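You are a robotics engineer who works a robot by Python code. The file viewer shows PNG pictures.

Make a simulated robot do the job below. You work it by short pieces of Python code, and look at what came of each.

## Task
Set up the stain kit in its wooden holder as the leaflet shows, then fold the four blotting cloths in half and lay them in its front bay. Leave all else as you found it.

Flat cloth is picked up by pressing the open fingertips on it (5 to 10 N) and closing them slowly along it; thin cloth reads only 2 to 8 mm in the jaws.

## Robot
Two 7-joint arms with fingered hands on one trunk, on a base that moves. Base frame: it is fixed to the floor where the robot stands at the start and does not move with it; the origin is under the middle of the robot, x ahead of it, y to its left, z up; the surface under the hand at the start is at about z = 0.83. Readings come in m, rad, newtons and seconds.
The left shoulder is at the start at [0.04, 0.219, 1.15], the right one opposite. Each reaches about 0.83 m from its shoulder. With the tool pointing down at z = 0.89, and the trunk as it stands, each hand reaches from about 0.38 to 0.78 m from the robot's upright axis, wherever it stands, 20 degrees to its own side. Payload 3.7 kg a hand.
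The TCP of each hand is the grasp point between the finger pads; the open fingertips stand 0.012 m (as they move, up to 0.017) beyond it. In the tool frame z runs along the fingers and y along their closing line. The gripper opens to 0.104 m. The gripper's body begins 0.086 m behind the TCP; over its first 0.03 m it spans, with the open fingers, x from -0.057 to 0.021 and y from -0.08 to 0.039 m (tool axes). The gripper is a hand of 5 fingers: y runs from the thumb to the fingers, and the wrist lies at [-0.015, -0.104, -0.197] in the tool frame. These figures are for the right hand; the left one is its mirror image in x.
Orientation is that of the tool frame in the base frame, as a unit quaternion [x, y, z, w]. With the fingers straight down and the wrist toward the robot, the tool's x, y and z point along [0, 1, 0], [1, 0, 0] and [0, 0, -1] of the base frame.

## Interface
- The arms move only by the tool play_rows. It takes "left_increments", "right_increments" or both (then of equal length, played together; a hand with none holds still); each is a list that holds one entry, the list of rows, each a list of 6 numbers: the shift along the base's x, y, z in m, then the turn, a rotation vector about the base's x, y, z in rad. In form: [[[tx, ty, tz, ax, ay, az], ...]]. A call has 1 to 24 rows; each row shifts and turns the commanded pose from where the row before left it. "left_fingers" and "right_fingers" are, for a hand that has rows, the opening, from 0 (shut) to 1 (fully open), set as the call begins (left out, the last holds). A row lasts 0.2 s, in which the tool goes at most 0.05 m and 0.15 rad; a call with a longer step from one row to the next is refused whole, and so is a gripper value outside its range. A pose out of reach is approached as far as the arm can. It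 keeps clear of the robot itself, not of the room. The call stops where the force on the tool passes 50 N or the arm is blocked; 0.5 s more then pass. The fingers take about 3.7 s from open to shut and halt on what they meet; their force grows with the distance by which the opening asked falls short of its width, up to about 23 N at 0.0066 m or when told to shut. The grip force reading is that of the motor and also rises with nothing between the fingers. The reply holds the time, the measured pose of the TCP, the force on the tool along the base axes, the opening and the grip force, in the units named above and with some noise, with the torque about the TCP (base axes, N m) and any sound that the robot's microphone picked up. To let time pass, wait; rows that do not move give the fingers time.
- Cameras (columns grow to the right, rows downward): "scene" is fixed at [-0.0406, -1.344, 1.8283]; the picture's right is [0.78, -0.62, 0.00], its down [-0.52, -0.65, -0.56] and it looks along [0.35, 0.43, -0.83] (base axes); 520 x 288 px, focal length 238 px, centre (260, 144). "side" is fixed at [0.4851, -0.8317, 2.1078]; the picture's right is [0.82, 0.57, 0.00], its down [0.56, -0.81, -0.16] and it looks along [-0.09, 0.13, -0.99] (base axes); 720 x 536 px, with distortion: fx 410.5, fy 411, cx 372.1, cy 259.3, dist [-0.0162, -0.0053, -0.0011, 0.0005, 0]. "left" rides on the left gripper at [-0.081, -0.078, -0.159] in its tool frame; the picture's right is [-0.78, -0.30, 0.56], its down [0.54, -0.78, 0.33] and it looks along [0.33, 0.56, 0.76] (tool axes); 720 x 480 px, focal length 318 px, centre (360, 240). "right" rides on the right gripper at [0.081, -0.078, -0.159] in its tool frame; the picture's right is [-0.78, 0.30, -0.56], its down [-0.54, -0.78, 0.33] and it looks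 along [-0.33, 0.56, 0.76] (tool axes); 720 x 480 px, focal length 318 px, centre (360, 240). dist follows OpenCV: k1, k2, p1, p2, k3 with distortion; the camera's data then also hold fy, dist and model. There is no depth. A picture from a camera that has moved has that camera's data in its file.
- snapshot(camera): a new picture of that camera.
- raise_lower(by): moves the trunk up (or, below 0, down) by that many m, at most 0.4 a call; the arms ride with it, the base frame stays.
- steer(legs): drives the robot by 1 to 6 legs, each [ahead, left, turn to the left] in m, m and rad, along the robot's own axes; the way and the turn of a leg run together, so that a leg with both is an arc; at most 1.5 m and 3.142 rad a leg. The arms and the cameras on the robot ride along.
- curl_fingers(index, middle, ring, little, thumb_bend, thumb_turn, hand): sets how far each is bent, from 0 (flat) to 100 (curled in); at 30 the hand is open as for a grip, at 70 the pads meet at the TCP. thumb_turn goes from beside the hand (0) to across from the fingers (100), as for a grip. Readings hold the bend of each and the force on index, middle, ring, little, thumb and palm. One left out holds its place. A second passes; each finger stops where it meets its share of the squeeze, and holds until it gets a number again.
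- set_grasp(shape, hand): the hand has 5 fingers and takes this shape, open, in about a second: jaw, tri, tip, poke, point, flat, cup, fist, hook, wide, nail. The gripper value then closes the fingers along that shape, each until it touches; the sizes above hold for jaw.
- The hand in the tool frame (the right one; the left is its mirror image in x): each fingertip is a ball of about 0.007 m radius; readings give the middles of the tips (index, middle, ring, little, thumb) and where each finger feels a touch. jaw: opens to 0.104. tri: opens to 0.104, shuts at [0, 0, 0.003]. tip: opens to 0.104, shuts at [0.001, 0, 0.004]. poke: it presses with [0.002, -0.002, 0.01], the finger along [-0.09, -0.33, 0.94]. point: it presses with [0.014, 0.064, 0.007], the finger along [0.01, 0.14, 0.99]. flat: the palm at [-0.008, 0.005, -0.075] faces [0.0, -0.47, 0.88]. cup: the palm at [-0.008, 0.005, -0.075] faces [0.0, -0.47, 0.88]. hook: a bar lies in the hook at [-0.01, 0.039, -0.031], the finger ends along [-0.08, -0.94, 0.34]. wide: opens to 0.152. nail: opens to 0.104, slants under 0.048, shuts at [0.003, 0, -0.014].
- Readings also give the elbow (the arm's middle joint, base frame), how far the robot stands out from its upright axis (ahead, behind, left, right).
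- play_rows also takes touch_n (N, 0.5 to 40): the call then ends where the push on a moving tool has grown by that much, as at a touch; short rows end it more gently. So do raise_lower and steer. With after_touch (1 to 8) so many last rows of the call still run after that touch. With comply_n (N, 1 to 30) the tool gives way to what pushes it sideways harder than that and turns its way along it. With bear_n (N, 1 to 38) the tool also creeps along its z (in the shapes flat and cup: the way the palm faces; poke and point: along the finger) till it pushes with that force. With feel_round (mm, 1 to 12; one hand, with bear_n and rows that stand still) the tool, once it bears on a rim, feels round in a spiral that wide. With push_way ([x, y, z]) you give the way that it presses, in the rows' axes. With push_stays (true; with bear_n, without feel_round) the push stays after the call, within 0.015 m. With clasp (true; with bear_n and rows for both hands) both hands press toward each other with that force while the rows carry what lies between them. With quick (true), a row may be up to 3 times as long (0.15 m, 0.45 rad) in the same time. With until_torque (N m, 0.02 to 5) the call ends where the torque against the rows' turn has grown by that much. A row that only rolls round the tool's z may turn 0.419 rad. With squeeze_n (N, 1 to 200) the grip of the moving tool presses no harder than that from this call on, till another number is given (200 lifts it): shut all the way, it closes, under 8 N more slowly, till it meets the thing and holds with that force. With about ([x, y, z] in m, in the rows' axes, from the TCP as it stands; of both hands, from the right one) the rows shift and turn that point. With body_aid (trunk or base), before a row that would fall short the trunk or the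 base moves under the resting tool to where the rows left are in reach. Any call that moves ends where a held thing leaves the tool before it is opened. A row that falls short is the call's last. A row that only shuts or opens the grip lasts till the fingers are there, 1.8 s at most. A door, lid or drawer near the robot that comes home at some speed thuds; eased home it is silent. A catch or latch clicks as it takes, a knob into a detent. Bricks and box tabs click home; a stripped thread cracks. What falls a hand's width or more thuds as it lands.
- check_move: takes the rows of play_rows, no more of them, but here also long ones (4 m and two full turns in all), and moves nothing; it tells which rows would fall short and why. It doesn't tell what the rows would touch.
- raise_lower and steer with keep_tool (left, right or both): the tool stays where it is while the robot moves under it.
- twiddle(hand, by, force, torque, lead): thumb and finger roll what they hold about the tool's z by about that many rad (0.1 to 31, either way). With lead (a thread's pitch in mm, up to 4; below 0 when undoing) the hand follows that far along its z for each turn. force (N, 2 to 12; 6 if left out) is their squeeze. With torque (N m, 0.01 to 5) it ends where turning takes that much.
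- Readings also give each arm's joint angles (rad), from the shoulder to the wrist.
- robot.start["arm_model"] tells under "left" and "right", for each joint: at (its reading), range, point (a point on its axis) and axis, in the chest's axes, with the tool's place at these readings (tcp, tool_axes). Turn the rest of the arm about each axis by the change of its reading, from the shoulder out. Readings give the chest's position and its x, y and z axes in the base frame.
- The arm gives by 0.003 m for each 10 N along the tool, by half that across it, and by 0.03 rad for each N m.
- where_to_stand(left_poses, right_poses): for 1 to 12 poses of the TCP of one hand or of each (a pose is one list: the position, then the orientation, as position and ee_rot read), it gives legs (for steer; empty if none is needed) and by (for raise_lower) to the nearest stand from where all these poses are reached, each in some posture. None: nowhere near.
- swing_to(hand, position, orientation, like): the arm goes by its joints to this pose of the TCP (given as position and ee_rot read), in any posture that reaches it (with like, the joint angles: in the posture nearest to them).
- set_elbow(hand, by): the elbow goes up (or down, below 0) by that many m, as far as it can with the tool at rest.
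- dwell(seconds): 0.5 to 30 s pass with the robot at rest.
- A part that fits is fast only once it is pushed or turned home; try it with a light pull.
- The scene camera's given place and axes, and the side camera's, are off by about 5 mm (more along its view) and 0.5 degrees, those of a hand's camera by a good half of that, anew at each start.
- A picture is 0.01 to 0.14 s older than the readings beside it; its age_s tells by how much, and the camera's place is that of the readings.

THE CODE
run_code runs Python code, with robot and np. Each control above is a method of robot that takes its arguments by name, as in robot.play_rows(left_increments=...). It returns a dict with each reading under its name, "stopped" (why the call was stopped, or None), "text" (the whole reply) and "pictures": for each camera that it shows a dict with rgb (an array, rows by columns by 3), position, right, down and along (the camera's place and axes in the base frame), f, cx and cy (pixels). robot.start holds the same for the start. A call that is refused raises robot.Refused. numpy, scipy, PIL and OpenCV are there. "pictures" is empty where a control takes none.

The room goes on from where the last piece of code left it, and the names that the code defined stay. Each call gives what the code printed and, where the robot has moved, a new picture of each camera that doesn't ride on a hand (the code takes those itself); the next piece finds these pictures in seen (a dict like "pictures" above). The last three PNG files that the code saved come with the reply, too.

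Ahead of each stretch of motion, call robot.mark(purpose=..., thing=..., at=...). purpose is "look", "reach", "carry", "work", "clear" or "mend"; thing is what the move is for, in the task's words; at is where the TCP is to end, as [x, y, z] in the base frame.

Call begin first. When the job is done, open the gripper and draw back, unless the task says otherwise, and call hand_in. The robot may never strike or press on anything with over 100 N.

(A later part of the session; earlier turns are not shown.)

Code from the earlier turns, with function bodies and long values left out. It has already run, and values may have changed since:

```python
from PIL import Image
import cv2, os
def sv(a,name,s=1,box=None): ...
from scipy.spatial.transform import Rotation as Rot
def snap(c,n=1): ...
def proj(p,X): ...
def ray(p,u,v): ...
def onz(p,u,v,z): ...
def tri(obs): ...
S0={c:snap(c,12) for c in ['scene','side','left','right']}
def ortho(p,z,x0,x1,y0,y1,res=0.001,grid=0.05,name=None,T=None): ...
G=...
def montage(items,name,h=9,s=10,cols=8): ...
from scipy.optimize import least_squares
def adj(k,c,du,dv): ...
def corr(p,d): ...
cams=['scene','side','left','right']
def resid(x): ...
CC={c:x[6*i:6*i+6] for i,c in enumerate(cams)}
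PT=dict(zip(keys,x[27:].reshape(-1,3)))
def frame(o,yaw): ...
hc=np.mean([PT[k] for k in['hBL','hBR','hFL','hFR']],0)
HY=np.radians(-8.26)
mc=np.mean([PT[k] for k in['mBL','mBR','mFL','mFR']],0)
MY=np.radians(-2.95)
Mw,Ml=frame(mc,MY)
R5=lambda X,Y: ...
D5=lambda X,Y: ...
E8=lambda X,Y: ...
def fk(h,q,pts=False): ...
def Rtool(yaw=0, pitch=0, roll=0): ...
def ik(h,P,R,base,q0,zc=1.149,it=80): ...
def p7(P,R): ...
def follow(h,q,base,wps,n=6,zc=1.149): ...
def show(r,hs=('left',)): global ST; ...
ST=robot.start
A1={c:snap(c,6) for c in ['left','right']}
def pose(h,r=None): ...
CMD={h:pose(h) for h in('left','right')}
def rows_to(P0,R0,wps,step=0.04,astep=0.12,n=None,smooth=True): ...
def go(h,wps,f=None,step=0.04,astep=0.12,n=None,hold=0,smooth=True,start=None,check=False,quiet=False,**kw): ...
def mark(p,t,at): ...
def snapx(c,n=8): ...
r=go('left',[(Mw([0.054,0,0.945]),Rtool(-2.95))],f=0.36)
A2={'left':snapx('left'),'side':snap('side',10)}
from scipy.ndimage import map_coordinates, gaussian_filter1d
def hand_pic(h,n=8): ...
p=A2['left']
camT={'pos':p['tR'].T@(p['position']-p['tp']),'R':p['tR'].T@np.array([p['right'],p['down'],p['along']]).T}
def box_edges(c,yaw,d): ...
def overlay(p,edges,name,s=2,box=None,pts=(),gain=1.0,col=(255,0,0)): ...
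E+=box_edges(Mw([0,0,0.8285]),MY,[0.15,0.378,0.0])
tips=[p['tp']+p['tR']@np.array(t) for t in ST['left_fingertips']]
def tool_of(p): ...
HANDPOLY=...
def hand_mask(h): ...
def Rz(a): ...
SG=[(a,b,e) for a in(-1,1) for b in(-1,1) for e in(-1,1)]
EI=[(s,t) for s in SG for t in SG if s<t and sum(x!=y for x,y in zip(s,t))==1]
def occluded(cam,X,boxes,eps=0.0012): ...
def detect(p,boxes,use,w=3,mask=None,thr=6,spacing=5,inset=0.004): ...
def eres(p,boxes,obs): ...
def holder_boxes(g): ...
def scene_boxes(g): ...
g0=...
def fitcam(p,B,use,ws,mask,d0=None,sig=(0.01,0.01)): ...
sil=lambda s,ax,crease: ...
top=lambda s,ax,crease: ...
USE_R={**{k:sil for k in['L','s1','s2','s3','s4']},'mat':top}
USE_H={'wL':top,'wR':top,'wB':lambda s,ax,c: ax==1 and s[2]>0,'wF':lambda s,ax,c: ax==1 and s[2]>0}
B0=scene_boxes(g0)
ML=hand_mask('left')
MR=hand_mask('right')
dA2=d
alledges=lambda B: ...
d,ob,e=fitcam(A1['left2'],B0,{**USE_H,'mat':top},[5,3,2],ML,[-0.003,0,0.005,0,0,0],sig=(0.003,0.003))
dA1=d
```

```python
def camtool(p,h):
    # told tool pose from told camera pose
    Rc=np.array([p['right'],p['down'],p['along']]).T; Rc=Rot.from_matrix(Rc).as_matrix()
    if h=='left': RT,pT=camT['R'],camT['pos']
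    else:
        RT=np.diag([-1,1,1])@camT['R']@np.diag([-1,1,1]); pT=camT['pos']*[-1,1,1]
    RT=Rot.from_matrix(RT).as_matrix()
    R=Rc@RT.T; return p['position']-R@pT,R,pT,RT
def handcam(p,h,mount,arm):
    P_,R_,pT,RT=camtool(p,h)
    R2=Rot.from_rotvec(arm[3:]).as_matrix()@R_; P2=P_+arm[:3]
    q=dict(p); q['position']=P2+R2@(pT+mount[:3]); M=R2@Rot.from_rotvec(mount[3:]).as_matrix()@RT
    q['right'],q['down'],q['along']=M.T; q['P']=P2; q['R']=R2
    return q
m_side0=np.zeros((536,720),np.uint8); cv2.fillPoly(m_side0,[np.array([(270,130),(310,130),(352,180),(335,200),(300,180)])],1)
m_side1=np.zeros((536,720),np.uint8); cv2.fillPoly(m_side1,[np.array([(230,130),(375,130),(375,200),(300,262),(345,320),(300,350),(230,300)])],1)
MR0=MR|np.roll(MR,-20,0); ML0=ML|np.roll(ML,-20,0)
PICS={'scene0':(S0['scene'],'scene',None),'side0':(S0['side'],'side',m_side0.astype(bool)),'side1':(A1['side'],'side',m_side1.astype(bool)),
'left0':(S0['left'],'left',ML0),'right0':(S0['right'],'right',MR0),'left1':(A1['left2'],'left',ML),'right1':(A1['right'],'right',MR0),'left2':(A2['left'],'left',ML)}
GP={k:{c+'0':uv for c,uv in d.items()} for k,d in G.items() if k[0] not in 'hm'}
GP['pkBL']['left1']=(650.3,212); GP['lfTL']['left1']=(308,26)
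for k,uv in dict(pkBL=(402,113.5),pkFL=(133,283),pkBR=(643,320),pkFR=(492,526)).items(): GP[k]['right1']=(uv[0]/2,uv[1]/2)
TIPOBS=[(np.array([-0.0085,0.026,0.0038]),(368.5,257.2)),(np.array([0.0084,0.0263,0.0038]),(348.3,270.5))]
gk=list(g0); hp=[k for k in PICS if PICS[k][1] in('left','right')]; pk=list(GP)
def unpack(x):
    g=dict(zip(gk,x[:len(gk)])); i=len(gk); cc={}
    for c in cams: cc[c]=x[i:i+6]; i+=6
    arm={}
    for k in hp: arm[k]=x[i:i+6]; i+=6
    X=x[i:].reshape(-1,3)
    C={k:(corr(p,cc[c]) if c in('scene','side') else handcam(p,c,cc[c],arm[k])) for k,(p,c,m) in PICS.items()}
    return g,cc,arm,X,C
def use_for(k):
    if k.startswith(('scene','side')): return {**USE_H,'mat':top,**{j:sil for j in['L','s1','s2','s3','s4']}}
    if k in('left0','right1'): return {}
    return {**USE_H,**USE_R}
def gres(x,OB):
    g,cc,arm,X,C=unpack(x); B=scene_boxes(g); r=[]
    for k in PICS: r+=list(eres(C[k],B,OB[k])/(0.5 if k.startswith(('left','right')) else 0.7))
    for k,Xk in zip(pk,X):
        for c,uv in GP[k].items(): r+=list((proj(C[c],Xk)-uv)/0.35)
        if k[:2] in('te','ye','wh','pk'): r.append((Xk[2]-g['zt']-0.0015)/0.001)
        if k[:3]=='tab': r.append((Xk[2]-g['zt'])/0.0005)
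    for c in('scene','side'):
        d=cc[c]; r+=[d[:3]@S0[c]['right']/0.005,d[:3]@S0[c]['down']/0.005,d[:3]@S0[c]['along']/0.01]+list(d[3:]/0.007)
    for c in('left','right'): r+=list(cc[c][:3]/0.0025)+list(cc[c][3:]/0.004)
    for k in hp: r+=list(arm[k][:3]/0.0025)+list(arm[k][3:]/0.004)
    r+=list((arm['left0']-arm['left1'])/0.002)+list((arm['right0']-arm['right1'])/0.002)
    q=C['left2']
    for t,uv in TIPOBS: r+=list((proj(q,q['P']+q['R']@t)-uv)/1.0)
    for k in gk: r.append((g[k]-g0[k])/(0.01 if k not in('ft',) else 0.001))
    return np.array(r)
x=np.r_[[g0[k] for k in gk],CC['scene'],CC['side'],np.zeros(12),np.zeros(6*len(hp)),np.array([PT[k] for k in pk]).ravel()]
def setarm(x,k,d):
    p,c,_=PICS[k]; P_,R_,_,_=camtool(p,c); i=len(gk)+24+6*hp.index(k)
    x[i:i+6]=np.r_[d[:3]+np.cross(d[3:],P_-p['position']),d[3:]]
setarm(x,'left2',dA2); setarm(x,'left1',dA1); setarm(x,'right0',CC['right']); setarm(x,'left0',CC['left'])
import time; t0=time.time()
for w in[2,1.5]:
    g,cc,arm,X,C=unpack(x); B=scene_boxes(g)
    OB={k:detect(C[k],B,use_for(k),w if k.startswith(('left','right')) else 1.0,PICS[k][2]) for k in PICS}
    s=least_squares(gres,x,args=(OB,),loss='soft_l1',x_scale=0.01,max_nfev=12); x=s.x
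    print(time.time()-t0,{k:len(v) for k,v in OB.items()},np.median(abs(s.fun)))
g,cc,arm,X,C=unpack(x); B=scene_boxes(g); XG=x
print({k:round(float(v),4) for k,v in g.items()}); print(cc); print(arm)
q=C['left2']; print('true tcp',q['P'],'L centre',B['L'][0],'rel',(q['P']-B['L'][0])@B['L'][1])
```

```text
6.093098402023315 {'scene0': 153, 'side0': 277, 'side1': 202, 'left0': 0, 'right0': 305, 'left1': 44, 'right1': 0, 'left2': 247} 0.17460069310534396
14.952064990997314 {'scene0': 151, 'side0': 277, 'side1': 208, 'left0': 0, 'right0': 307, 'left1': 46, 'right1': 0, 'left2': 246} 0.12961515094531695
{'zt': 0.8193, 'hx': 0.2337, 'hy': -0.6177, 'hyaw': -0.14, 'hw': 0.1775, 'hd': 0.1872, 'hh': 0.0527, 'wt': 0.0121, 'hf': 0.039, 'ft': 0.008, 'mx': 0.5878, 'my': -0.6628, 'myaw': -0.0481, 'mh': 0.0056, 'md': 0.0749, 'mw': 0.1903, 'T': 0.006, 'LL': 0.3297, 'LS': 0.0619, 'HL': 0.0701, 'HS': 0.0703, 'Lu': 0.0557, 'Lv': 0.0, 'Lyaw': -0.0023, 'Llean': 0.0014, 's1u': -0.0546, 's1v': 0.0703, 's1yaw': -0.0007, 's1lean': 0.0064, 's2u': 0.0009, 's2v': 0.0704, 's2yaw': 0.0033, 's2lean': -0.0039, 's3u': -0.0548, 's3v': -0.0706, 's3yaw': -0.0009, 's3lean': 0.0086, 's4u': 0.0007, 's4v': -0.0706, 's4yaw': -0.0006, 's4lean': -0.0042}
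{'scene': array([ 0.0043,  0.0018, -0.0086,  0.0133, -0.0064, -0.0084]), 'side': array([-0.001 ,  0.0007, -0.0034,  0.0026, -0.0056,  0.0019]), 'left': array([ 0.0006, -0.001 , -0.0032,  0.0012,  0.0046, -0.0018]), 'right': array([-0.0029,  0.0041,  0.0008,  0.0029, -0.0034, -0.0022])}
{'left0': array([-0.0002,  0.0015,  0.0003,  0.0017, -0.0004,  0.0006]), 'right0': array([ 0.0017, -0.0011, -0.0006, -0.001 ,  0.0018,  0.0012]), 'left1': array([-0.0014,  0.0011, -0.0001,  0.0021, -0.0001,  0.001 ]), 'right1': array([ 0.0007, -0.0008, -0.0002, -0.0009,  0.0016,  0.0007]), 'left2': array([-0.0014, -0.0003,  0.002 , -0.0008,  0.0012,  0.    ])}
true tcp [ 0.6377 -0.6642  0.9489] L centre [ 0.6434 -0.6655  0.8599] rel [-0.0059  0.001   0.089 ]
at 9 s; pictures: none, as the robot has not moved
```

```python
GM=dict(g); MNT={h:cc[h].copy() for h in('left','right')}; CF={c:cc[c].copy() for c in('scene','side')}
HY=g['hyaw']; MY=g['myaw']; ZT=g['zt']
Hw,Hl=frame([g['hx'],g['hy']],HY); Mw,Ml=frame([g['mx'],g['my']],MY)
BS=B
def gorel(h,dP,dR=None,**kw):
    P0,R0=CMD[h]; return go(h,[(P0+np.array(dP),R0 if dR is None else Rot.from_rotvec(dR).as_matrix()@R0)],**kw)
P0,R0=CMD['left']
d=B['L'][1]@np.array([0.0059,-0.001,0])
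r=go('left',[(P0+d+[0,0,-0.03],R0),(P0+d+[0,0,-0.070],R0)],f=0.22,step=0.022,touch_n=6)
p=hand_pic('left',4); A3=p
sv(p['rgb'],'a.png',3,(240,150,720,480))
```

```text
t 12.8 stopped: None base [-0.1231, -0.7378, -0.168] chest z 1.1492
left [ 0.6451 -0.6655  0.8765] H [0.414  0.0101 0.8765] rpy [-0.3  0.2 -3. ] F [0.2, 0.1, 0.2] T [-0.01, 0.04, 0.0] w 0.0215 gf 0.0 ff [0.1, 0.0, 0.1, 0.0, 0.0, 0.1] q [ 1.44  0.22 -1.53  0.52 -1.95  0.88 -2.61]
  | left joints allow a turn about the tool's z of: [0.175, -0.349]
   err [0.0002 0.002  0.0015] [-0.0056  0.003  -0.0009]
at 13 s; pictures: scene, side, a.png
```

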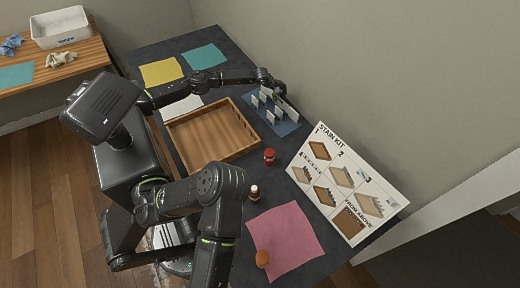

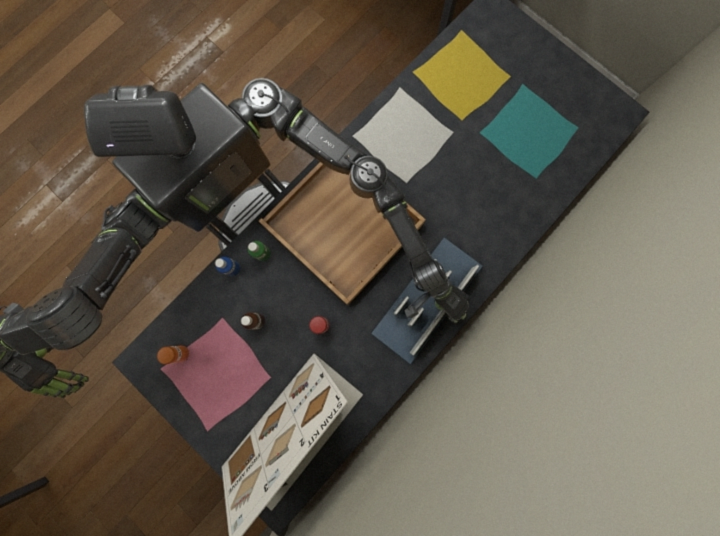

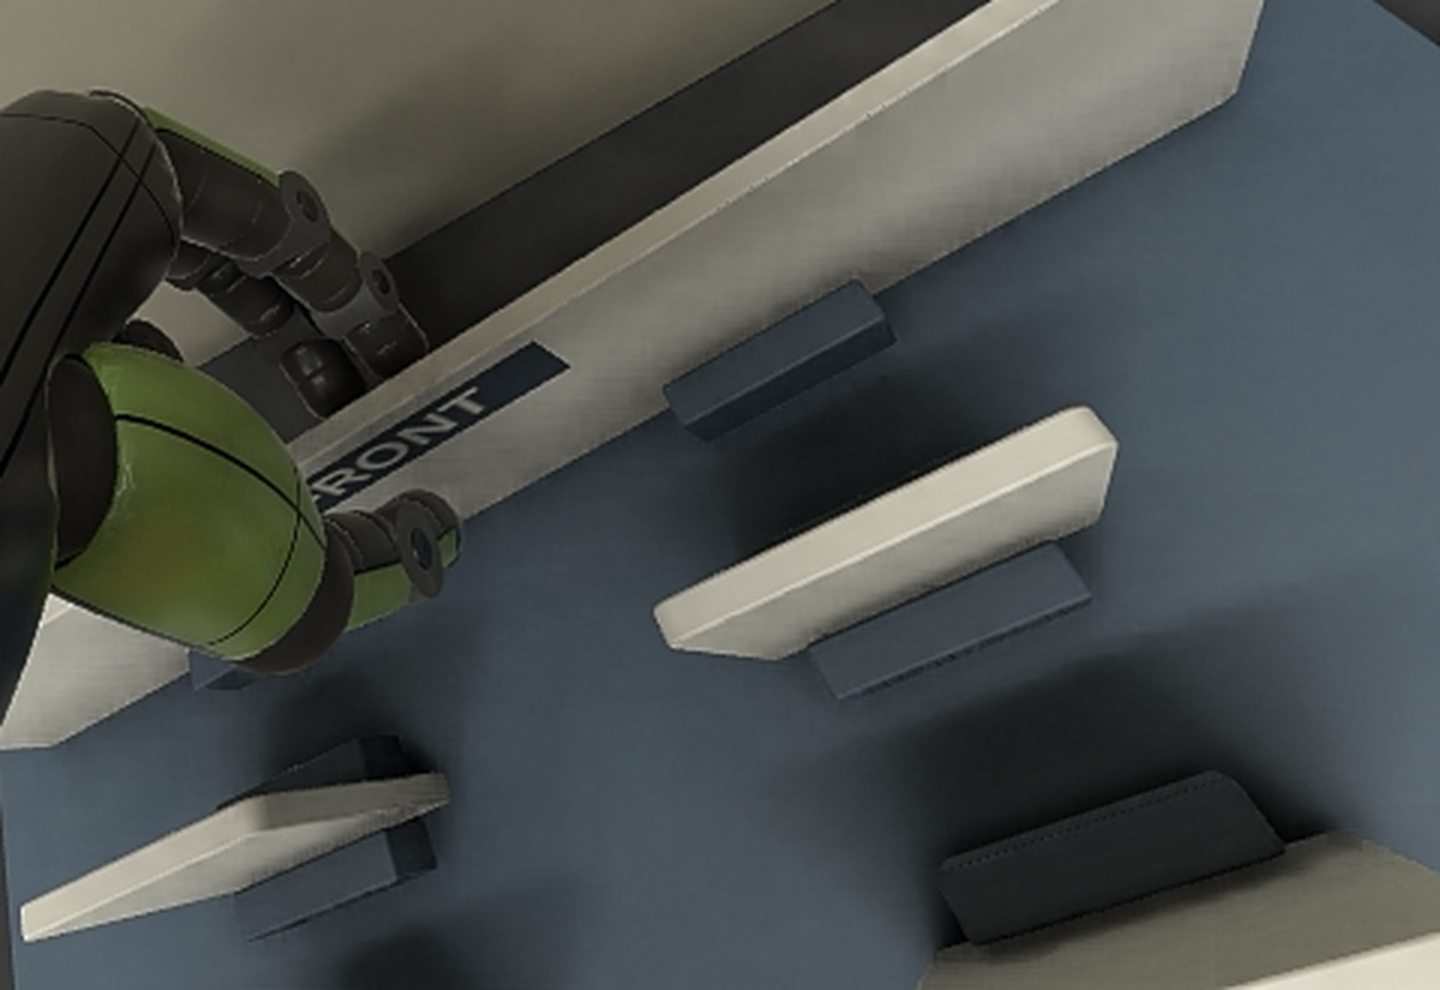

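```python
def fitarm(p,B,use,ws,mask,a0,h='left',sig=(0.004,0.005),extra=None):
    a=np.array(a0,float); pr=a.copy()
    for w in ws:
        ob=detect(handcam(p,h,MNT[h],a),{**B,**(extra or {})},use,w,mask)
        s=least_squares(lambda x:np.r_[eres(handcam(p,h,MNT[h],x),B,ob)/0.4,(x-pr)[:3]/sig[0],(x-pr)[3:]/sig[1]],a,loss='soft_l1',x_scale=0.01); a=s.x
    q=handcam(p,h,MNT[h],a)
    return a,q,ob,eres(q,B,ob)
a3,q,ob,e=fitarm(A3,BS,USE_R,[4,2.5,1.5],ML,arm['left2']); print(a3,len(ob),np.median(abs(e)),'rel',(q['P']-BS['L'][0])@BS['L'][1])
def still(h,f,n=1,**kw):
    r=robot.play_rows(**{h+'_increments':[[[0.0]*6]*n],h+'_fingers':float(f)},**kw); return show(r,(h,))
r=still('left',0); print(r['left_fingertips'])
A4=hand_pic('left',4)
sv(A4['rgb'],'a.png',2)
```

```text
[-0.0008 -0.0001  0.0021 -0.001  -0.0009  0.0001] 227 0.18988193745988763 rel [ 0.0007 -0.0002  0.0189]
t 14.2 stopped: None base [-0.1231, -0.7378, -0.168] chest z 1.1492
left [ 0.645  -0.6652  0.8762] H [0.4139 0.0103 0.8762] rpy [-0.2  0.1 -3. ] F [0.4, 0.4, 0.3] T [0.0, 0.03, 0.06] w 0.0 gf 22.9 ff [12.6, 9.8, 0.1, 0.0, 22.3, 0.1] q [ 1.44  0.23 -1.54  0.52 -1.95  0.88 -2.6 ]
  | left joints allow a turn about the tool's z of: [0.175, -0.349]
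[[-0.011, 0.0063, 0.0038], [0.0059, 0.0064, 0.0031], [0.0231, -0.0078, -0.0599], [0.0347, -0.0087, -0.0667], [-0.0008, -0.0092, 0.0027]]
at 14 s; pictures: scene, side, a.png
```

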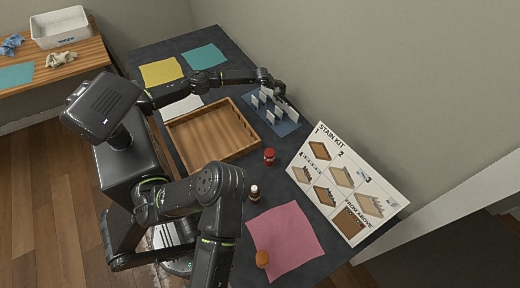

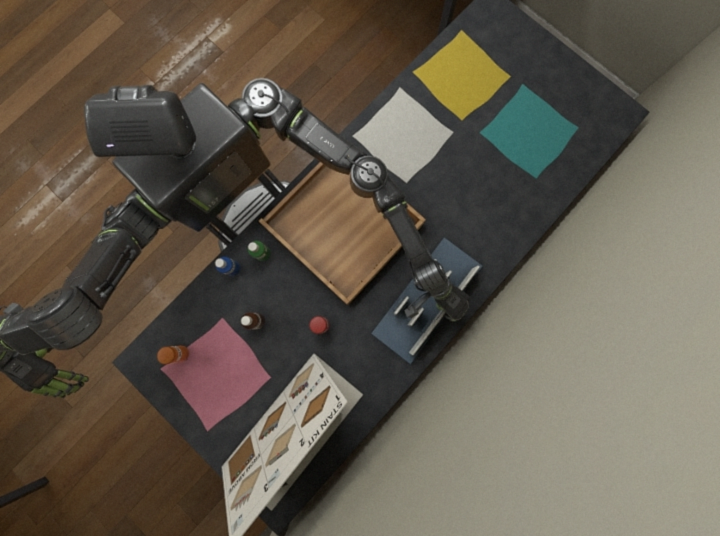

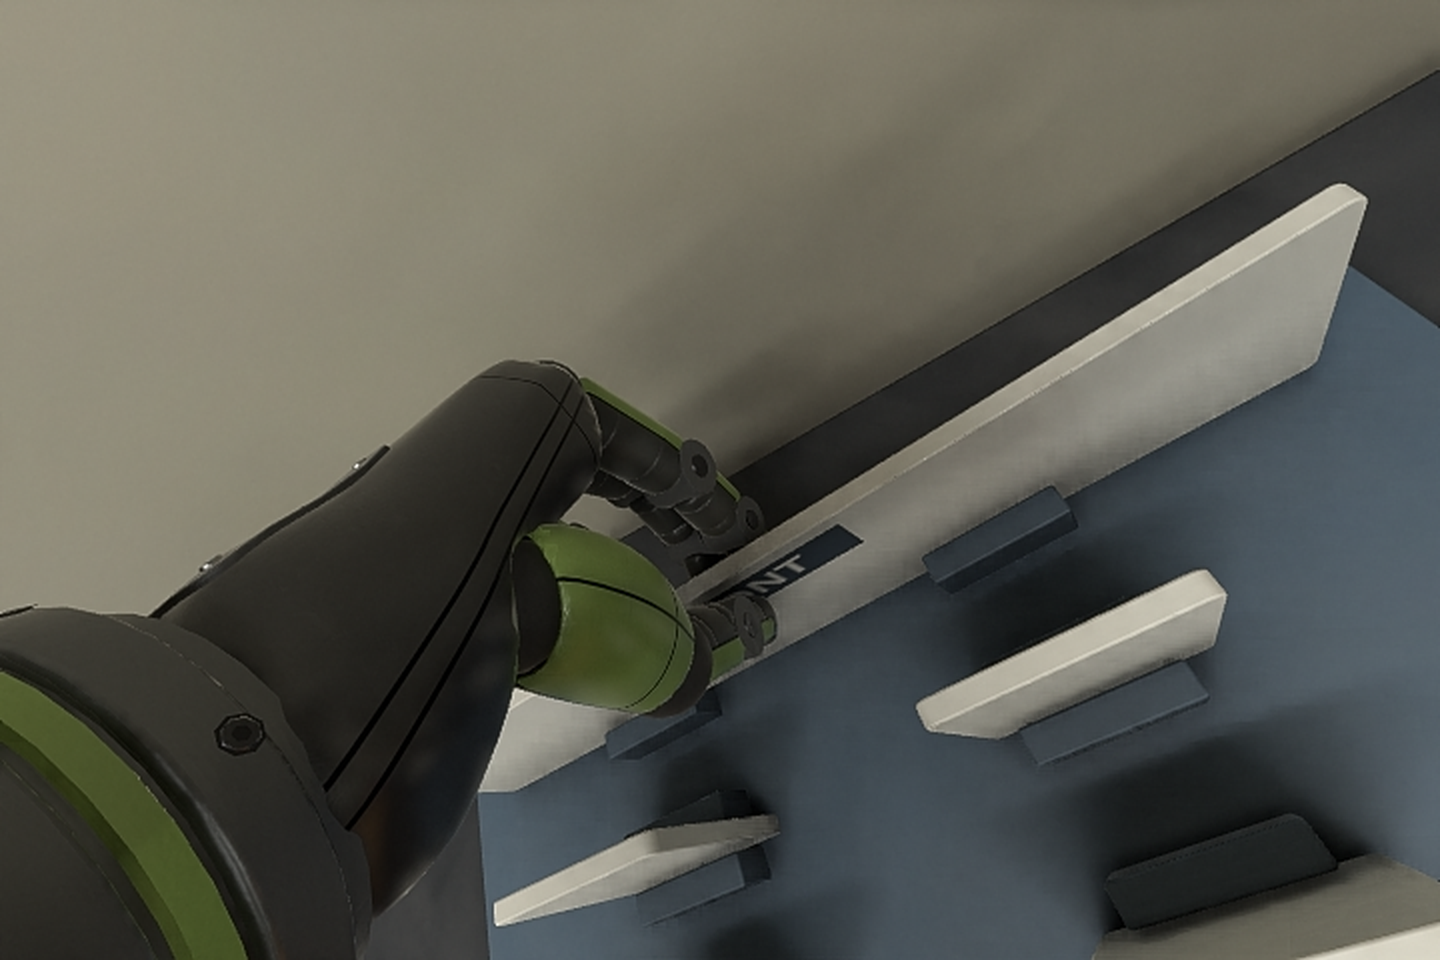

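```python
P0,R0=CMD['left']; off=pose('left')[0]-P0
tgt=Hw([0.109,0,0.936])-off+[0.001,0,0]
mark('carry','long divider',Hw([0.109,0,0.88]))
Rt=Rtool(np.degrees(HY)-0.05)
r=go('left',[(P0+[0,0,0.035],R0)],step=0.018)
r=go('left',[(P0+[-0.008,0,0.088],R0),(P0+[-0.12,0.012,0.092],Rtool(-5)),(tgt+[0.03,0,0.02],Rt),(tgt,Rt)],step=0.035)
A5={'left':hand_pic('left',8),'side':snap('side',12)}
sv(A5['left']['rgb'],'a.png',2); sv(A5['side']['rgb'],'b.png',8,(310,190,440,320))
```

```text
t 15.3 stopped: None base [-0.1231, -0.7378, -0.168] chest z 1.1492
left [ 0.6453 -0.6651  0.9118] H [0.4142 0.0105 0.9118] rpy [-0.3  0.2 -3. ] F [0.2, -0.1, -0.8] T [0.01, 0.03, 0.01] w 0.0 gf 22.6 ff [12.2, 11.9, 0.0, 0.0, 22.1, 0.0] q [ 1.5   0.25 -1.53  0.57 -1.94  0.94 -2.59]
  | left joints allow a turn about the tool's z of: [0.175, -0.349]
   err [0.0004 0.0024 0.0018] [-0.0056  0.003  -0.0009]
t 18.4 stopped: None base [-0.1231, -0.7378, -0.168] chest z 1.1491
left [ 0.3422 -0.6321  0.9369] H [0.1094 0.0009 0.9369] rpy [-0.3  0.2 -8.4] F [-0.2, 0.3, -1.2] T [-0.05, -0.04, -0.02] w 0.0 gf 22.9 ff [7.3, 12.6, 0.0, 0.0, 19.8, 0.0] q [ 1.55  0.99 -1.61  2.27 -2.24  1.38 -1.76]
  | left joints allow a turn about the tool's z of: [0.873, -5.236]
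   err [-0.0003  0.0031  0.0021] [-0.0039  0.0045 -0.0049]
at 18 s; pictures: scene, side, a.png, b.png
```

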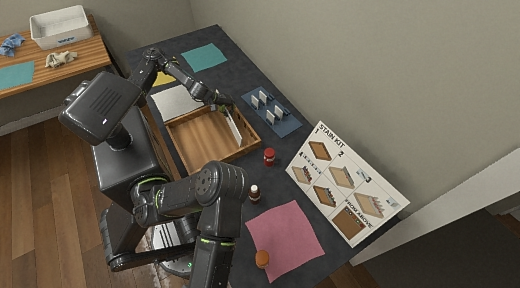

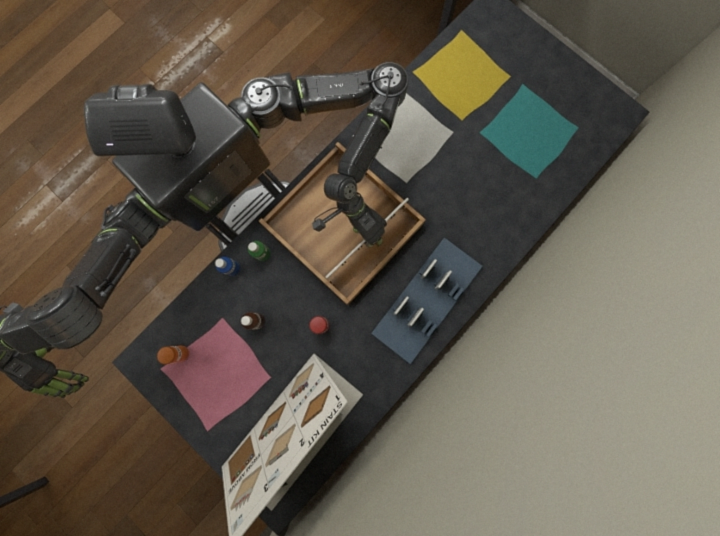

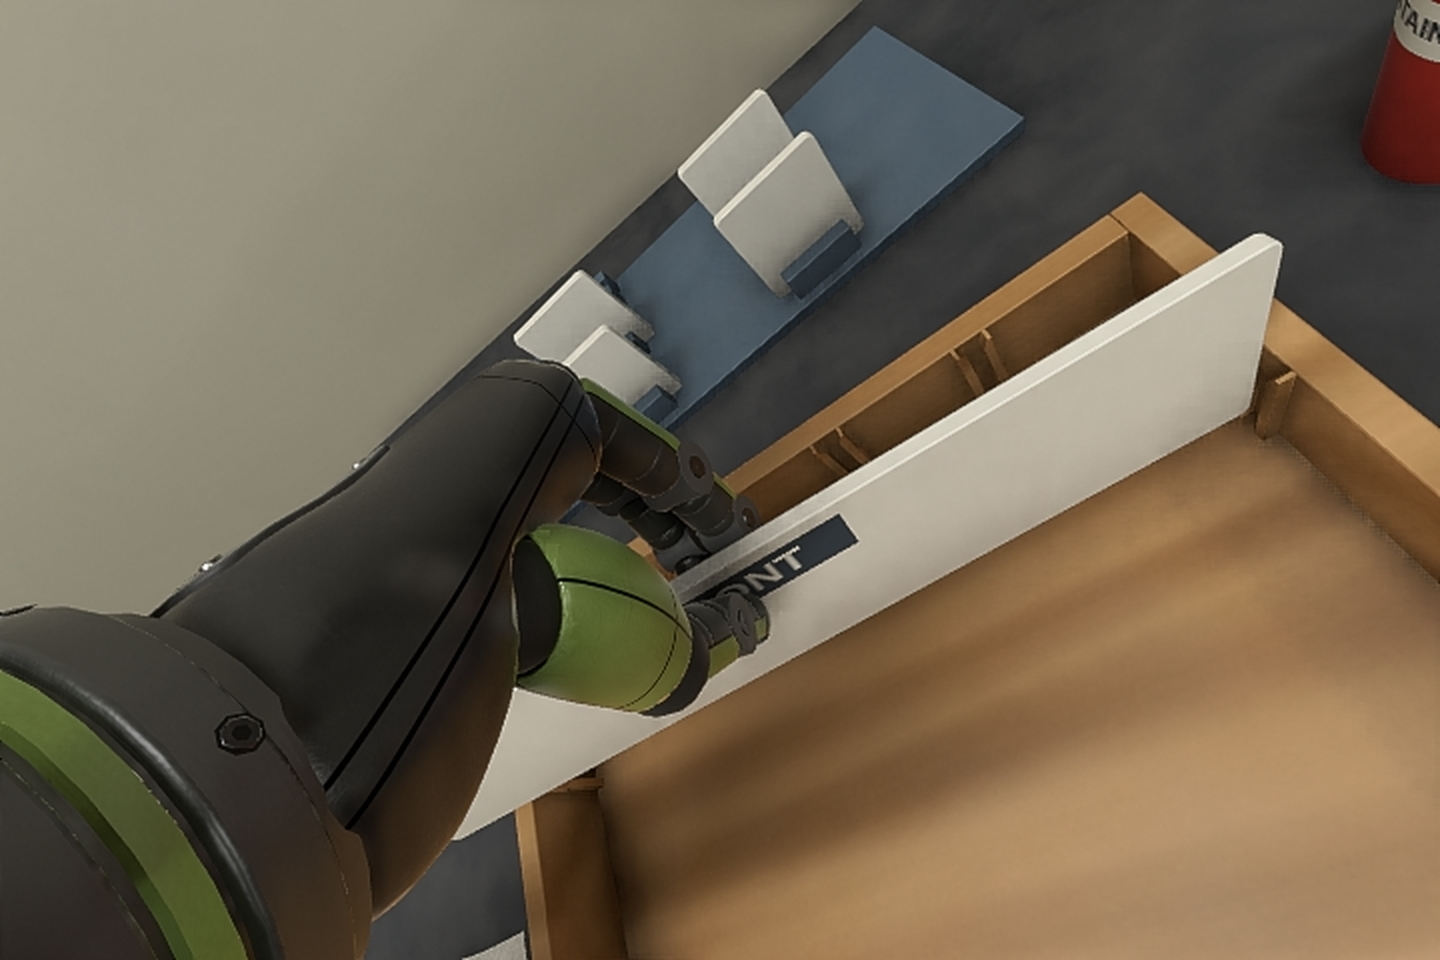

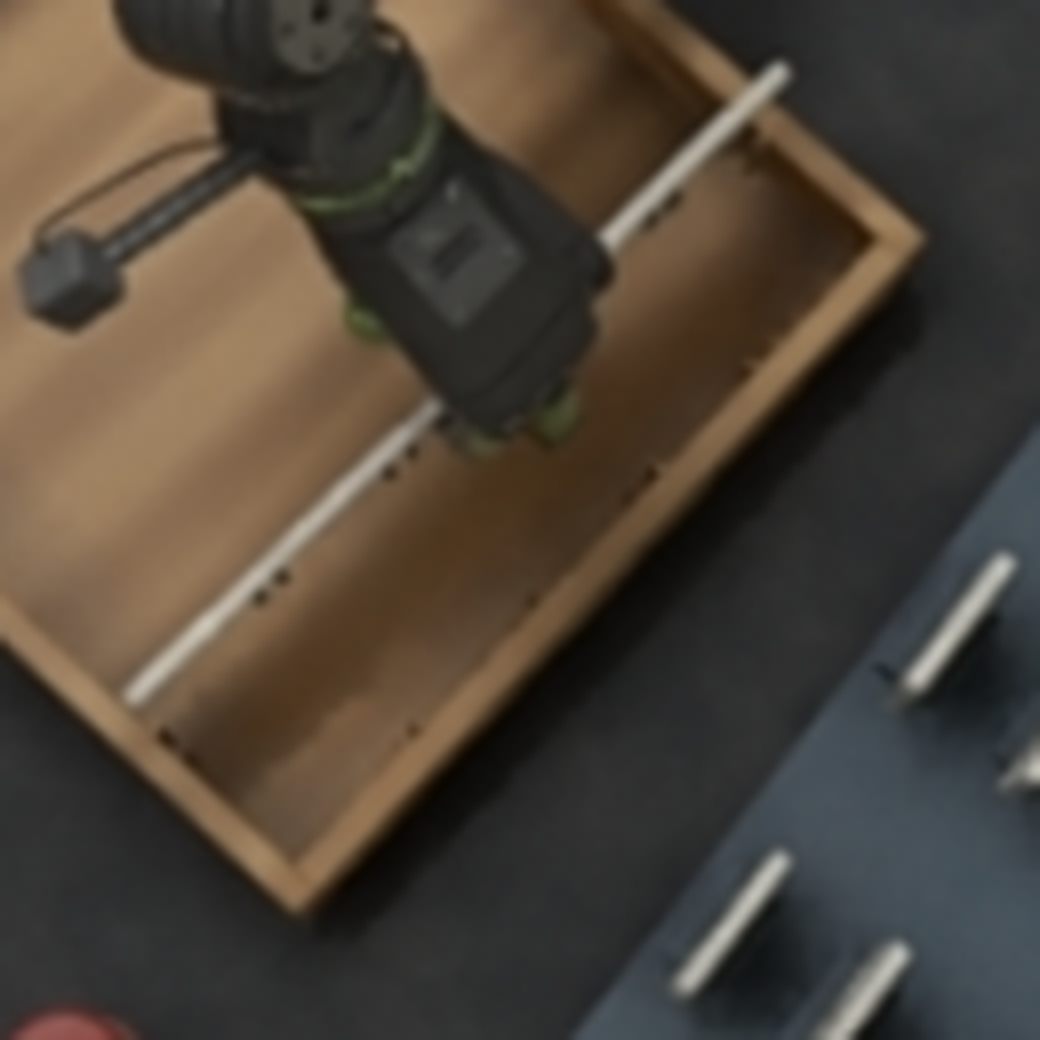

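```python
HB=holder_boxes(GM)
SB={k:BS[k] for k in['s1','s2','s3','s4','mat']}
dL=[0.006,0.3295,0.070]
def mkbox(x,d): return (np.array(x[:3]),Rz(HY)@Rot.from_rotvec(x[3:]).as_matrix(),d)
def bp(b,U): return b[0]+b[1]@(np.array(U)*np.array(b[2])/2)
cs=corr(A5['side'],CF['side'])
a5=np.array([-0.001,0.001,0.001,0,0,0]); 
def f0(x):
    b=mkbox(x,dL); q=handcam(A5['left'],'left',MNT['left'],a5)
    return np.r_[proj(q,bp(b,[-1,-1,1]))-[642.5,121.5],proj(q,bp(b,[-1,-1,-1]))-[625,207],proj(q,bp(b,[-1,1,-1]))-[228,421],proj(cs,bp(b,[0,-1,1]))-[326.25,277.4],proj(cs,bp(b,[0,1,1]))-[408,198.5]]
s=least_squares(f0,np.r_[Hw([0.109,0,0.92]),0,0,0]); xb=s.x; print(Hl(xb[:3]),np.degrees(xb[3:]),s.fun.round(1))
ML2=np.zeros((480,720),np.uint8); cv2.fillPoly(ML2,[np.array([(0,295),(75,300),(190,218),(245,174),(280,174),(335,200),(365,230),(387,255),(392,320),(360,350),(330,364),(262,350),(240,410),(192,462),(188,480),(0,480)])],1); ML2=ML2.astype(bool)
USE_H2={'wL':top,'wR':top,'wB':lambda s,ax,c: ax==1 and s[2]>0,'wF':lambda s,ax,c: ax==1 and s[2]>0}
a5,q,ob,e=fitarm(A5['left'],{**HB,**SB},{**USE_H2,**{k:USE_R[k] for k in SB}},[4,2.5,1.5],ML2,a5,extra={'L':mkbox(xb,dL)}); print(a5,len(ob),np.median(abs(e)))
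s=least_squares(f0,xb); xb=s.x; print(Hl(xb[:3]),np.degrees(xb[3:]),s.fun.round(1))
ms=np.zeros((536,720),np.uint8); cv2.fillPoly(ms,[np.array([(320,170),(365,170),(390,220),(386,245),(366,252),(308,232)])],1); ms=ms.astype(bool)
for w in[2.5,1.5]:
    Bx={**HB,'L':mkbox(xb,dL)}
    o1=detect(q,Bx,{'L':sil},w,ML2,spacing=3); o2=detect(cs,Bx,{'L':top},1.0,ms,spacing=2)
    s=least_squares(lambda x:np.r_[eres(q,{'L':mkbox(x,dL)},o1)/0.3,eres(cs,{'L':mkbox(x,dL)},o2)/0.4],xb,loss='soft_l1',x_scale=0.01); xb=s.x
    print(Hl(xb[:3]),np.degrees(xb[3:]),len(o1),len(o2),np.median(abs(s.fun)))
b=mkbox(xb,dL)
for U in[(0,-1,-1),(0,1,-1),(0,-1,1),(0,1,1)]: print(U,Hl(bp(b,U)))
print('tcp',Hl(q['P']),'in tool',q['R'].T@(b[0]-q['P']))
overlay(q,alledges({**HB,'L':b}),'a.png',3,(240,70,720,450),pts=[o[3] for o in ob+o1])
sv(A5['left']['rgb'],'b.png',8,(540,90,700,230)); sv(A5['left']['rgb'],'c.png',10,(210,350,340,450))
```

```text
[0.1043 0.0117 0.924 ] [5.8584 6.1356 1.9026] [ 0.3  0.   0.7  0.5  0.1 -1.1  5.7  2.4 -0.3 -5.9]
[-0.0019 -0.001  -0.0013  0.0023 -0.0019  0.003 ] 141 0.26746780559247224
[0.1032 0.0108 0.9227] [5.4262 5.6429 1.8308] [ 0.1  0.1  0.9  0.4  0.  -1.2  5.1  2.2 -0.9 -5.8]
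[0.1034 0.0093 0.9229] [6.1252 5.5065 2.4971] 81 16 0.35333777299190183
[0.1041 0.0077 0.9218] [6.8239 6.0533 2.8119] 81 14 0.34554741002123046
(0, -1, -1) [ 0.1073 -0.1516  0.8673]
(0, 1, -1) [0.0933 0.1752 0.9072]
(0, -1, 1) [ 0.1149 -0.1597  0.9364]
(0, 1, 1) [0.1009 0.167  0.9763]
tcp [ 0.1073 -0.0002  0.9358] in tool [ 0.008  -0.0032  0.014 ]
at 18 s; pictures: a.png, b.png, c.png
```

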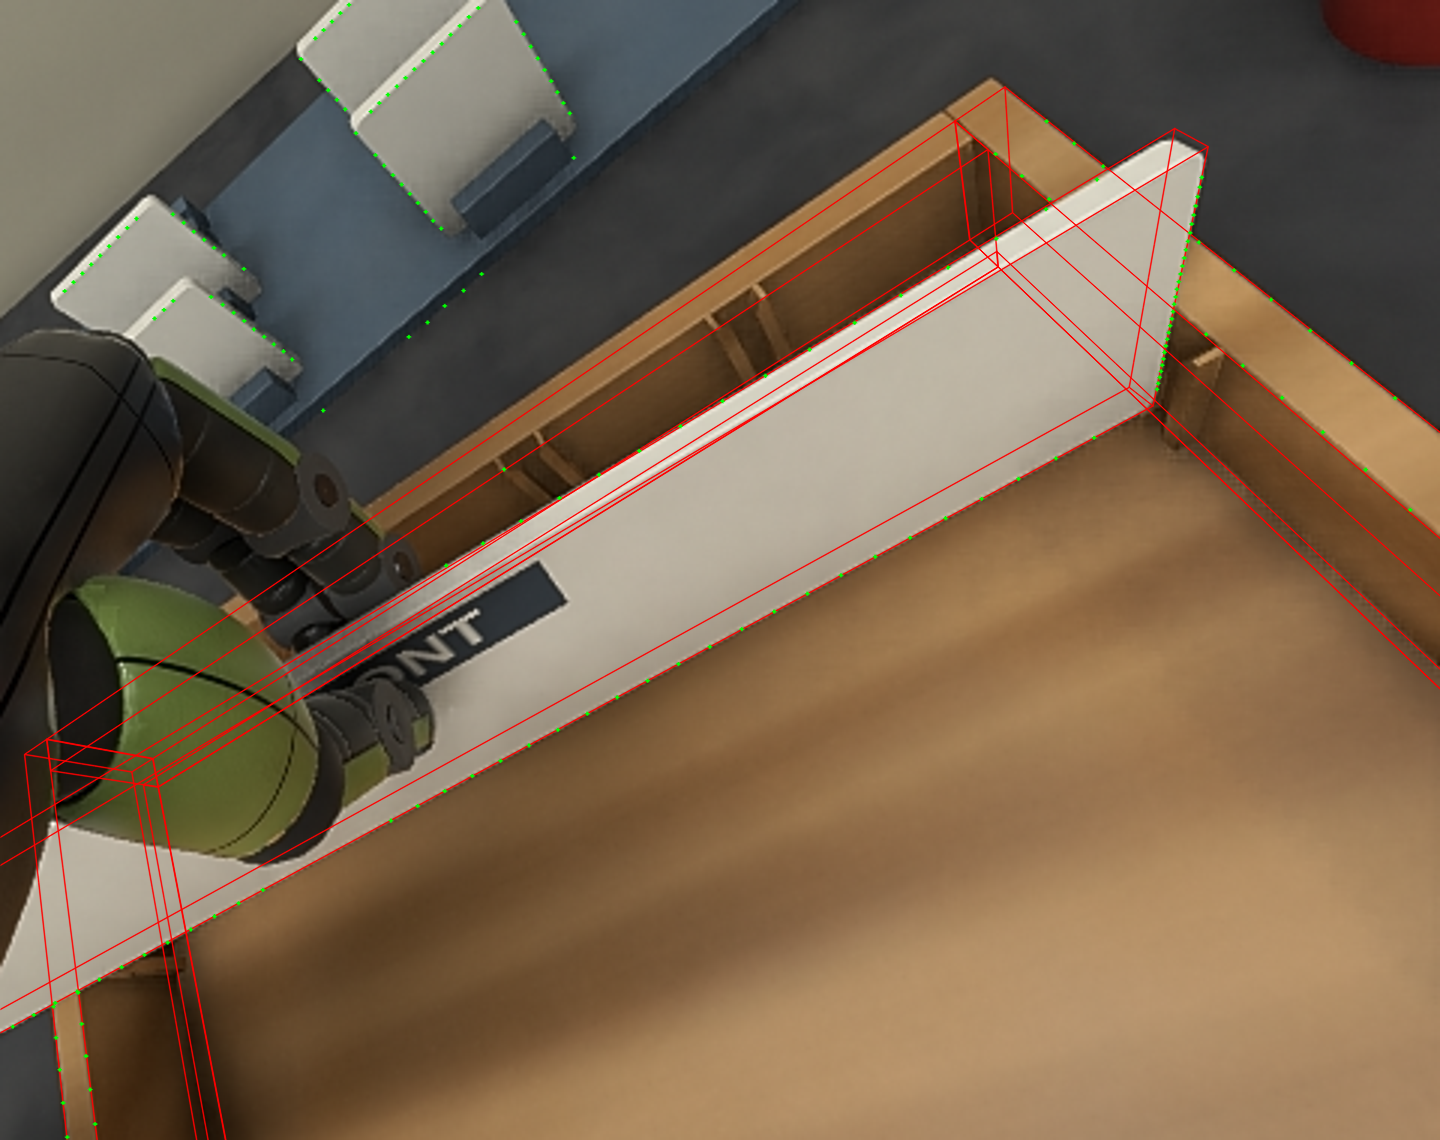

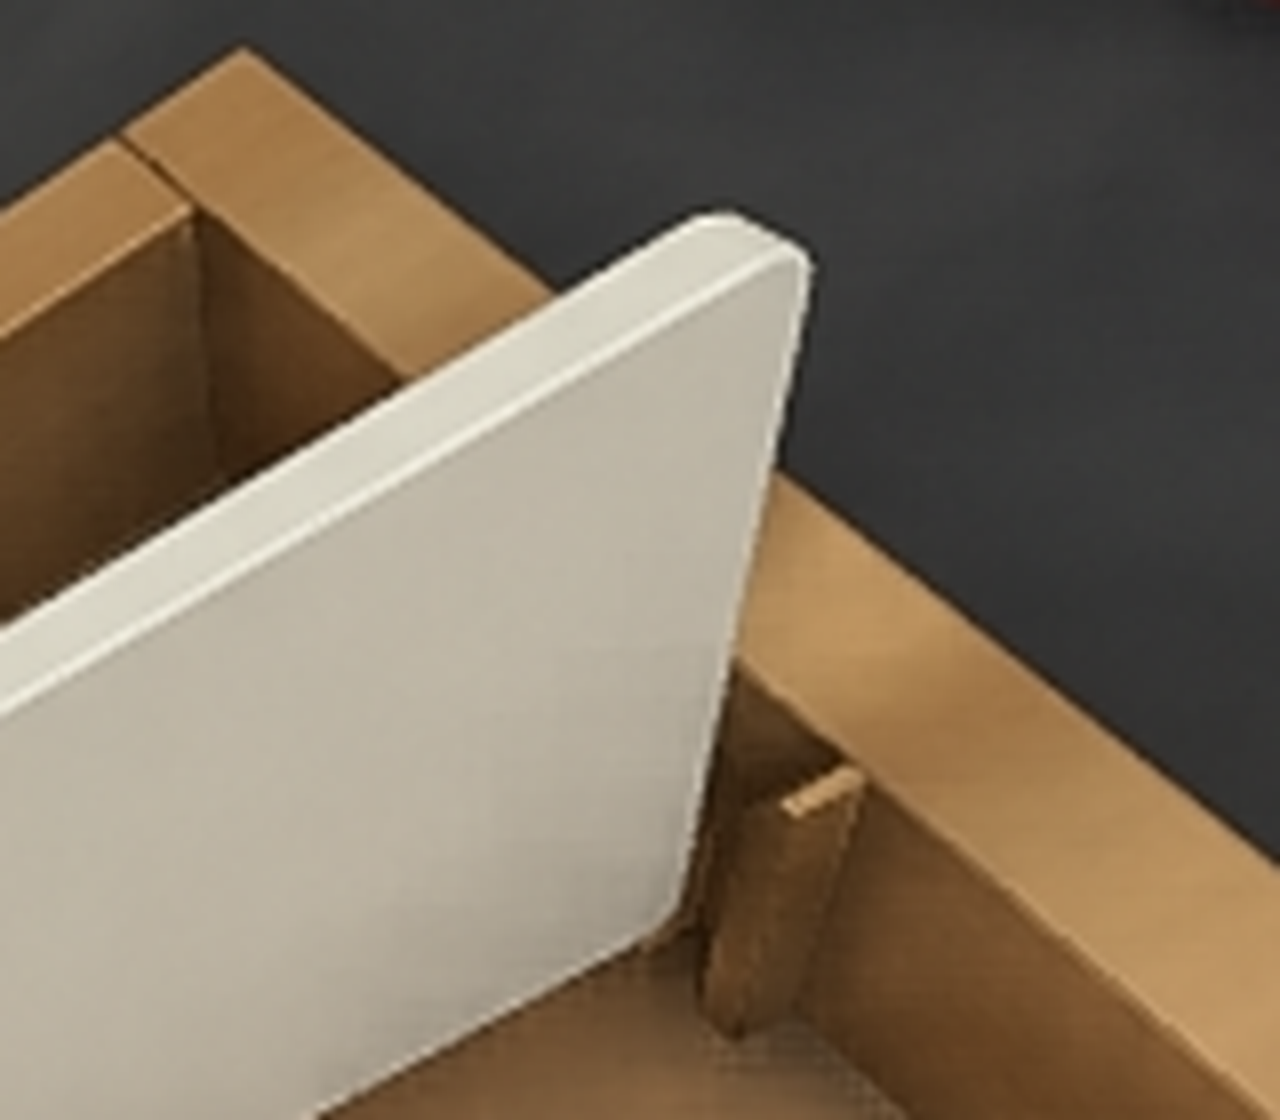

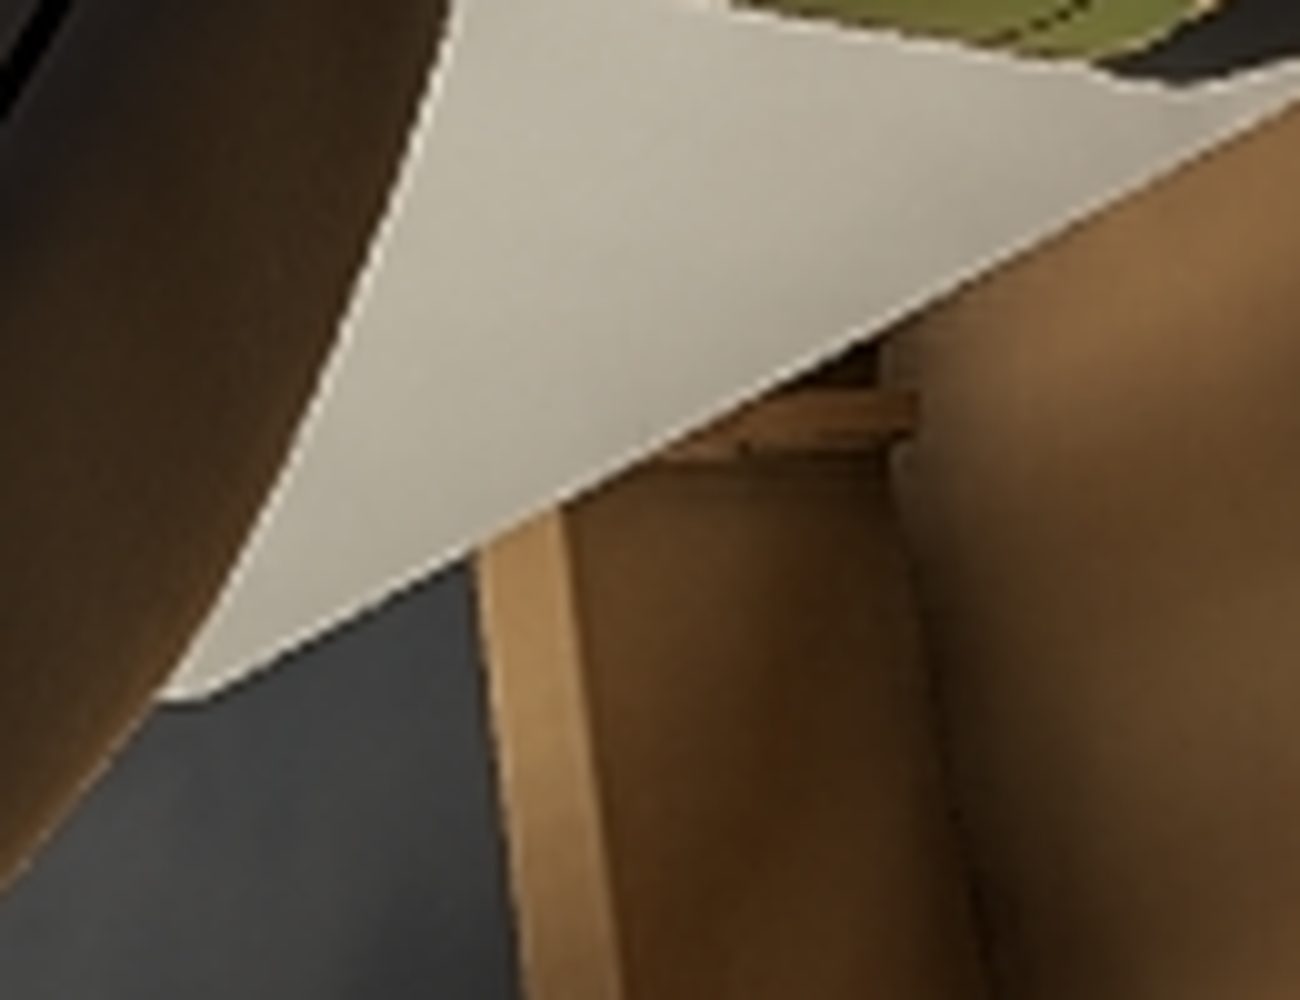

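```python
print(ST['left_fingertips'],ST['left_bend']); print(ST['text'])
p=A5['left']
pp=[(Hw([GM['hd'],-GM['hw'],ZT+GM['hh']]),(540+244/8,90+45/8)),(Hw([GM['hd']-GM['wt'],-GM['hw']+GM['wt'],ZT+GM['hh']]),(540+196/8,90+207/8)),(Mw([-GM['md'],-GM['mw'],ZT+GM['mh']]),(512.5,58.7)),(Mw([GM['md'],-GM['mw'],ZT+GM['mh']]),(437.5,12.7))]
s=least_squares(lambda a:np.r_[np.concatenate([proj(handcam(p,'left',MNT['left'],a),X)-uv for X,uv in pp]),a[:3]/0.005,a[3:]/0.005],np.zeros(6),x_scale=0.01); print(s.x,s.fun)
a5,q,ob,e=fitarm(p,{**HB,**SB},{**USE_H2,**{k:USE_R[k] for k in SB}},[3,2,1.5],ML2,s.x,extra={'L':mkbox(xb,dL)},sig=(0.01,0.01)); print(a5,len(ob),np.median(abs(e)))
s=least_squares(f0,xb); xb=s.x; print(Hl(xb[:3]),np.degrees(xb[3:]),s.fun.round(1))
for w in[2.5,1.5]:
    Bx={**HB,'L':mkbox(xb,dL)}
    o1=detect(q,Bx,{'L':sil},w,ML2,spacing=3); o2=detect(cs,Bx,{'L':top},1.0,ms,spacing=2)
    s=least_squares(lambda x:np.r_[eres(q,{'L':mkbox(x,dL)},o1)/0.3,eres(cs,{'L':mkbox(x,dL)},o2)/0.4],xb,loss='soft_l1',x_scale=0.01); xb=s.x
    print(Hl(xb[:3]),np.degrees(xb[3:]),len(o1),len(o2),np.median(abs(s.fun)))
b=mkbox(xb,dL)
for U in[(0,-1,-1),(0,1,-1),(0,-1,1),(0,1,1)]: print(U,Hl(bp(b,U)))
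print('tcp',Hl(q['P']),'in tool',q['R'].T@(b[0]-q['P']))
overlay(q,alledges({**HB,'L':b}),'a.png',2,None,pts=[o[3] for o in ob+o1])
overlay(cs,alledges({**HB,'L':b}),'b.png',8,(310,190,440,320),pts=[o[3] for o in o2])
```

```text
[[-0.0095, 0.0088, 0.0048], [0.0092, 0.0072, 0.0031], [0.0248, -0.0034, -0.065], [0.037, -0.0064, -0.0698], [0.0011, -0.0082, 0.0018]] [67.0, 70.0, 100.0, 100.0, 69.0, 100.0]
time: 18.4
left_position: [0.3422, -0.6321, 0.9369]
left_ee_rot: [0.757, 0.654, -0.003, 0.0]
left_wrist_force: [-0.2, 0.3, -1.2]
left_wrist_torque: [-0.05, -0.04, -0.02]
left_grip_width: 0.0
left_grip_force: 22.9
left_shape: tri
left_bend: [67.0, 70.0, 100.0, 100.0, 69.0, 100.0]
left_finger forces: [7.3, 12.6, 0.0, 0.0, 19.8, 0.0]
left_fingertips: [[-0.0095, 0.0088, 0.0048], [0.0092, 0.0072, 0.0031], [0.0248, -0.0034, -0.065], [0.037, -0.0064, -0.0698], [0.0011, -0.0082, 0.0018]]
left_touch: [[-0.0104, 0.0038, 0.004], [0.008, 0.0031, 0.0029], -, -, [0.001, -0.0034, 0.0036]]
left_joint angles: [1.553, 0.986, -1.606, 2.271, -2.241, 1.384, -1.758]
left_elbow: [0.187, -0.3119, 1.1449]
right_position: [-0.0641, -1.3236, 1.0883]
right_ee_rot: [0.766, 0.643, 0.003, -0.003]
right_wrist_force: [0.3, -0.2, 0.0]
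right_wrist_torque: [0.05, 0.05, 0.02]
right_grip_width: 0.1036
right_grip_force: 0.1
right_shape: jaw
right_bend: [30.0, 30.0, 30.0, 30.0, 30.0, 97.0]
right_finger forces: [0.0, 0.0, 0.0, 0.0, 0.1, 0.0]
right_fingertips: [[0.006, 0.0578, 0.0024], [-0.011, 0.0588, 0.0042], [-0.0285, 0.0592, 0.0], [-0.0424, 0.0568, -0.0194], [0.0, -0.0586, 0.0021]]
right_joint angles: [2.45, 0.394, 1.302, 1.897, 1.307, 1.669, 0.817]
right_elbow: [0.0332, -1.129, 1.3731]
left joints allow a turn about the tool's z of: [0.873, -5.236]
trunk travel left (down, up): [-0.387, 0.085]
robot x, y, heading: [-0.1231, -0.7378, -0.168]
stands out: [0.48, 0.35, 0.54, 0.64]
chest position: [-0.1198, -0.7393, 1.1491]
chest axes: [[0.9857, -0.1684, -0.001], [0.1684, 0.9857, 0.0006], [0.0009, -0.0008, 1.0]]
[-0.0054 -0.0008 -0.0027  0.0008  0.0012  0.0008] [-0.1172 -0.2398  0.2454  0.163   0.2262  0.1253 -0.3028  0.1863 -1.0732 -0.1608 -0.5391  0.157   0.2416  0.1533]
[-0.0057  0.0003 -0.0013 -0.0019  0.0054 -0.0013] 229 0.18723741121940152
[0.1002 0.0098 0.9212] [5.9574 6.885  1.8547] [-0.  -0.2  0.8  0.7  0.1 -1.4  4.3  2.  -1.7 -5.9]
[0.1002 0.0083 0.9215] [6.5658 6.4633 2.5261] 81 17 0.4503895161026501
[0.1005 0.0075 0.9209] [6.9177 6.7131 2.6913] 81 15 0.3617467954063568
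(0, -1, -1) [ 0.1029 -0.1518  0.8661]
(0, 1, -1) [0.0898 0.175  0.9066]
(0, -1, 1) [ 0.1113 -0.16    0.9352]
(0, 1, 1) [0.0982 0.1668 0.9756]
tcp [0.1034 0.0005 0.9357] in tool [ 0.0071 -0.0028  0.0148]
at 18 s; pictures: a.png, b.png
```

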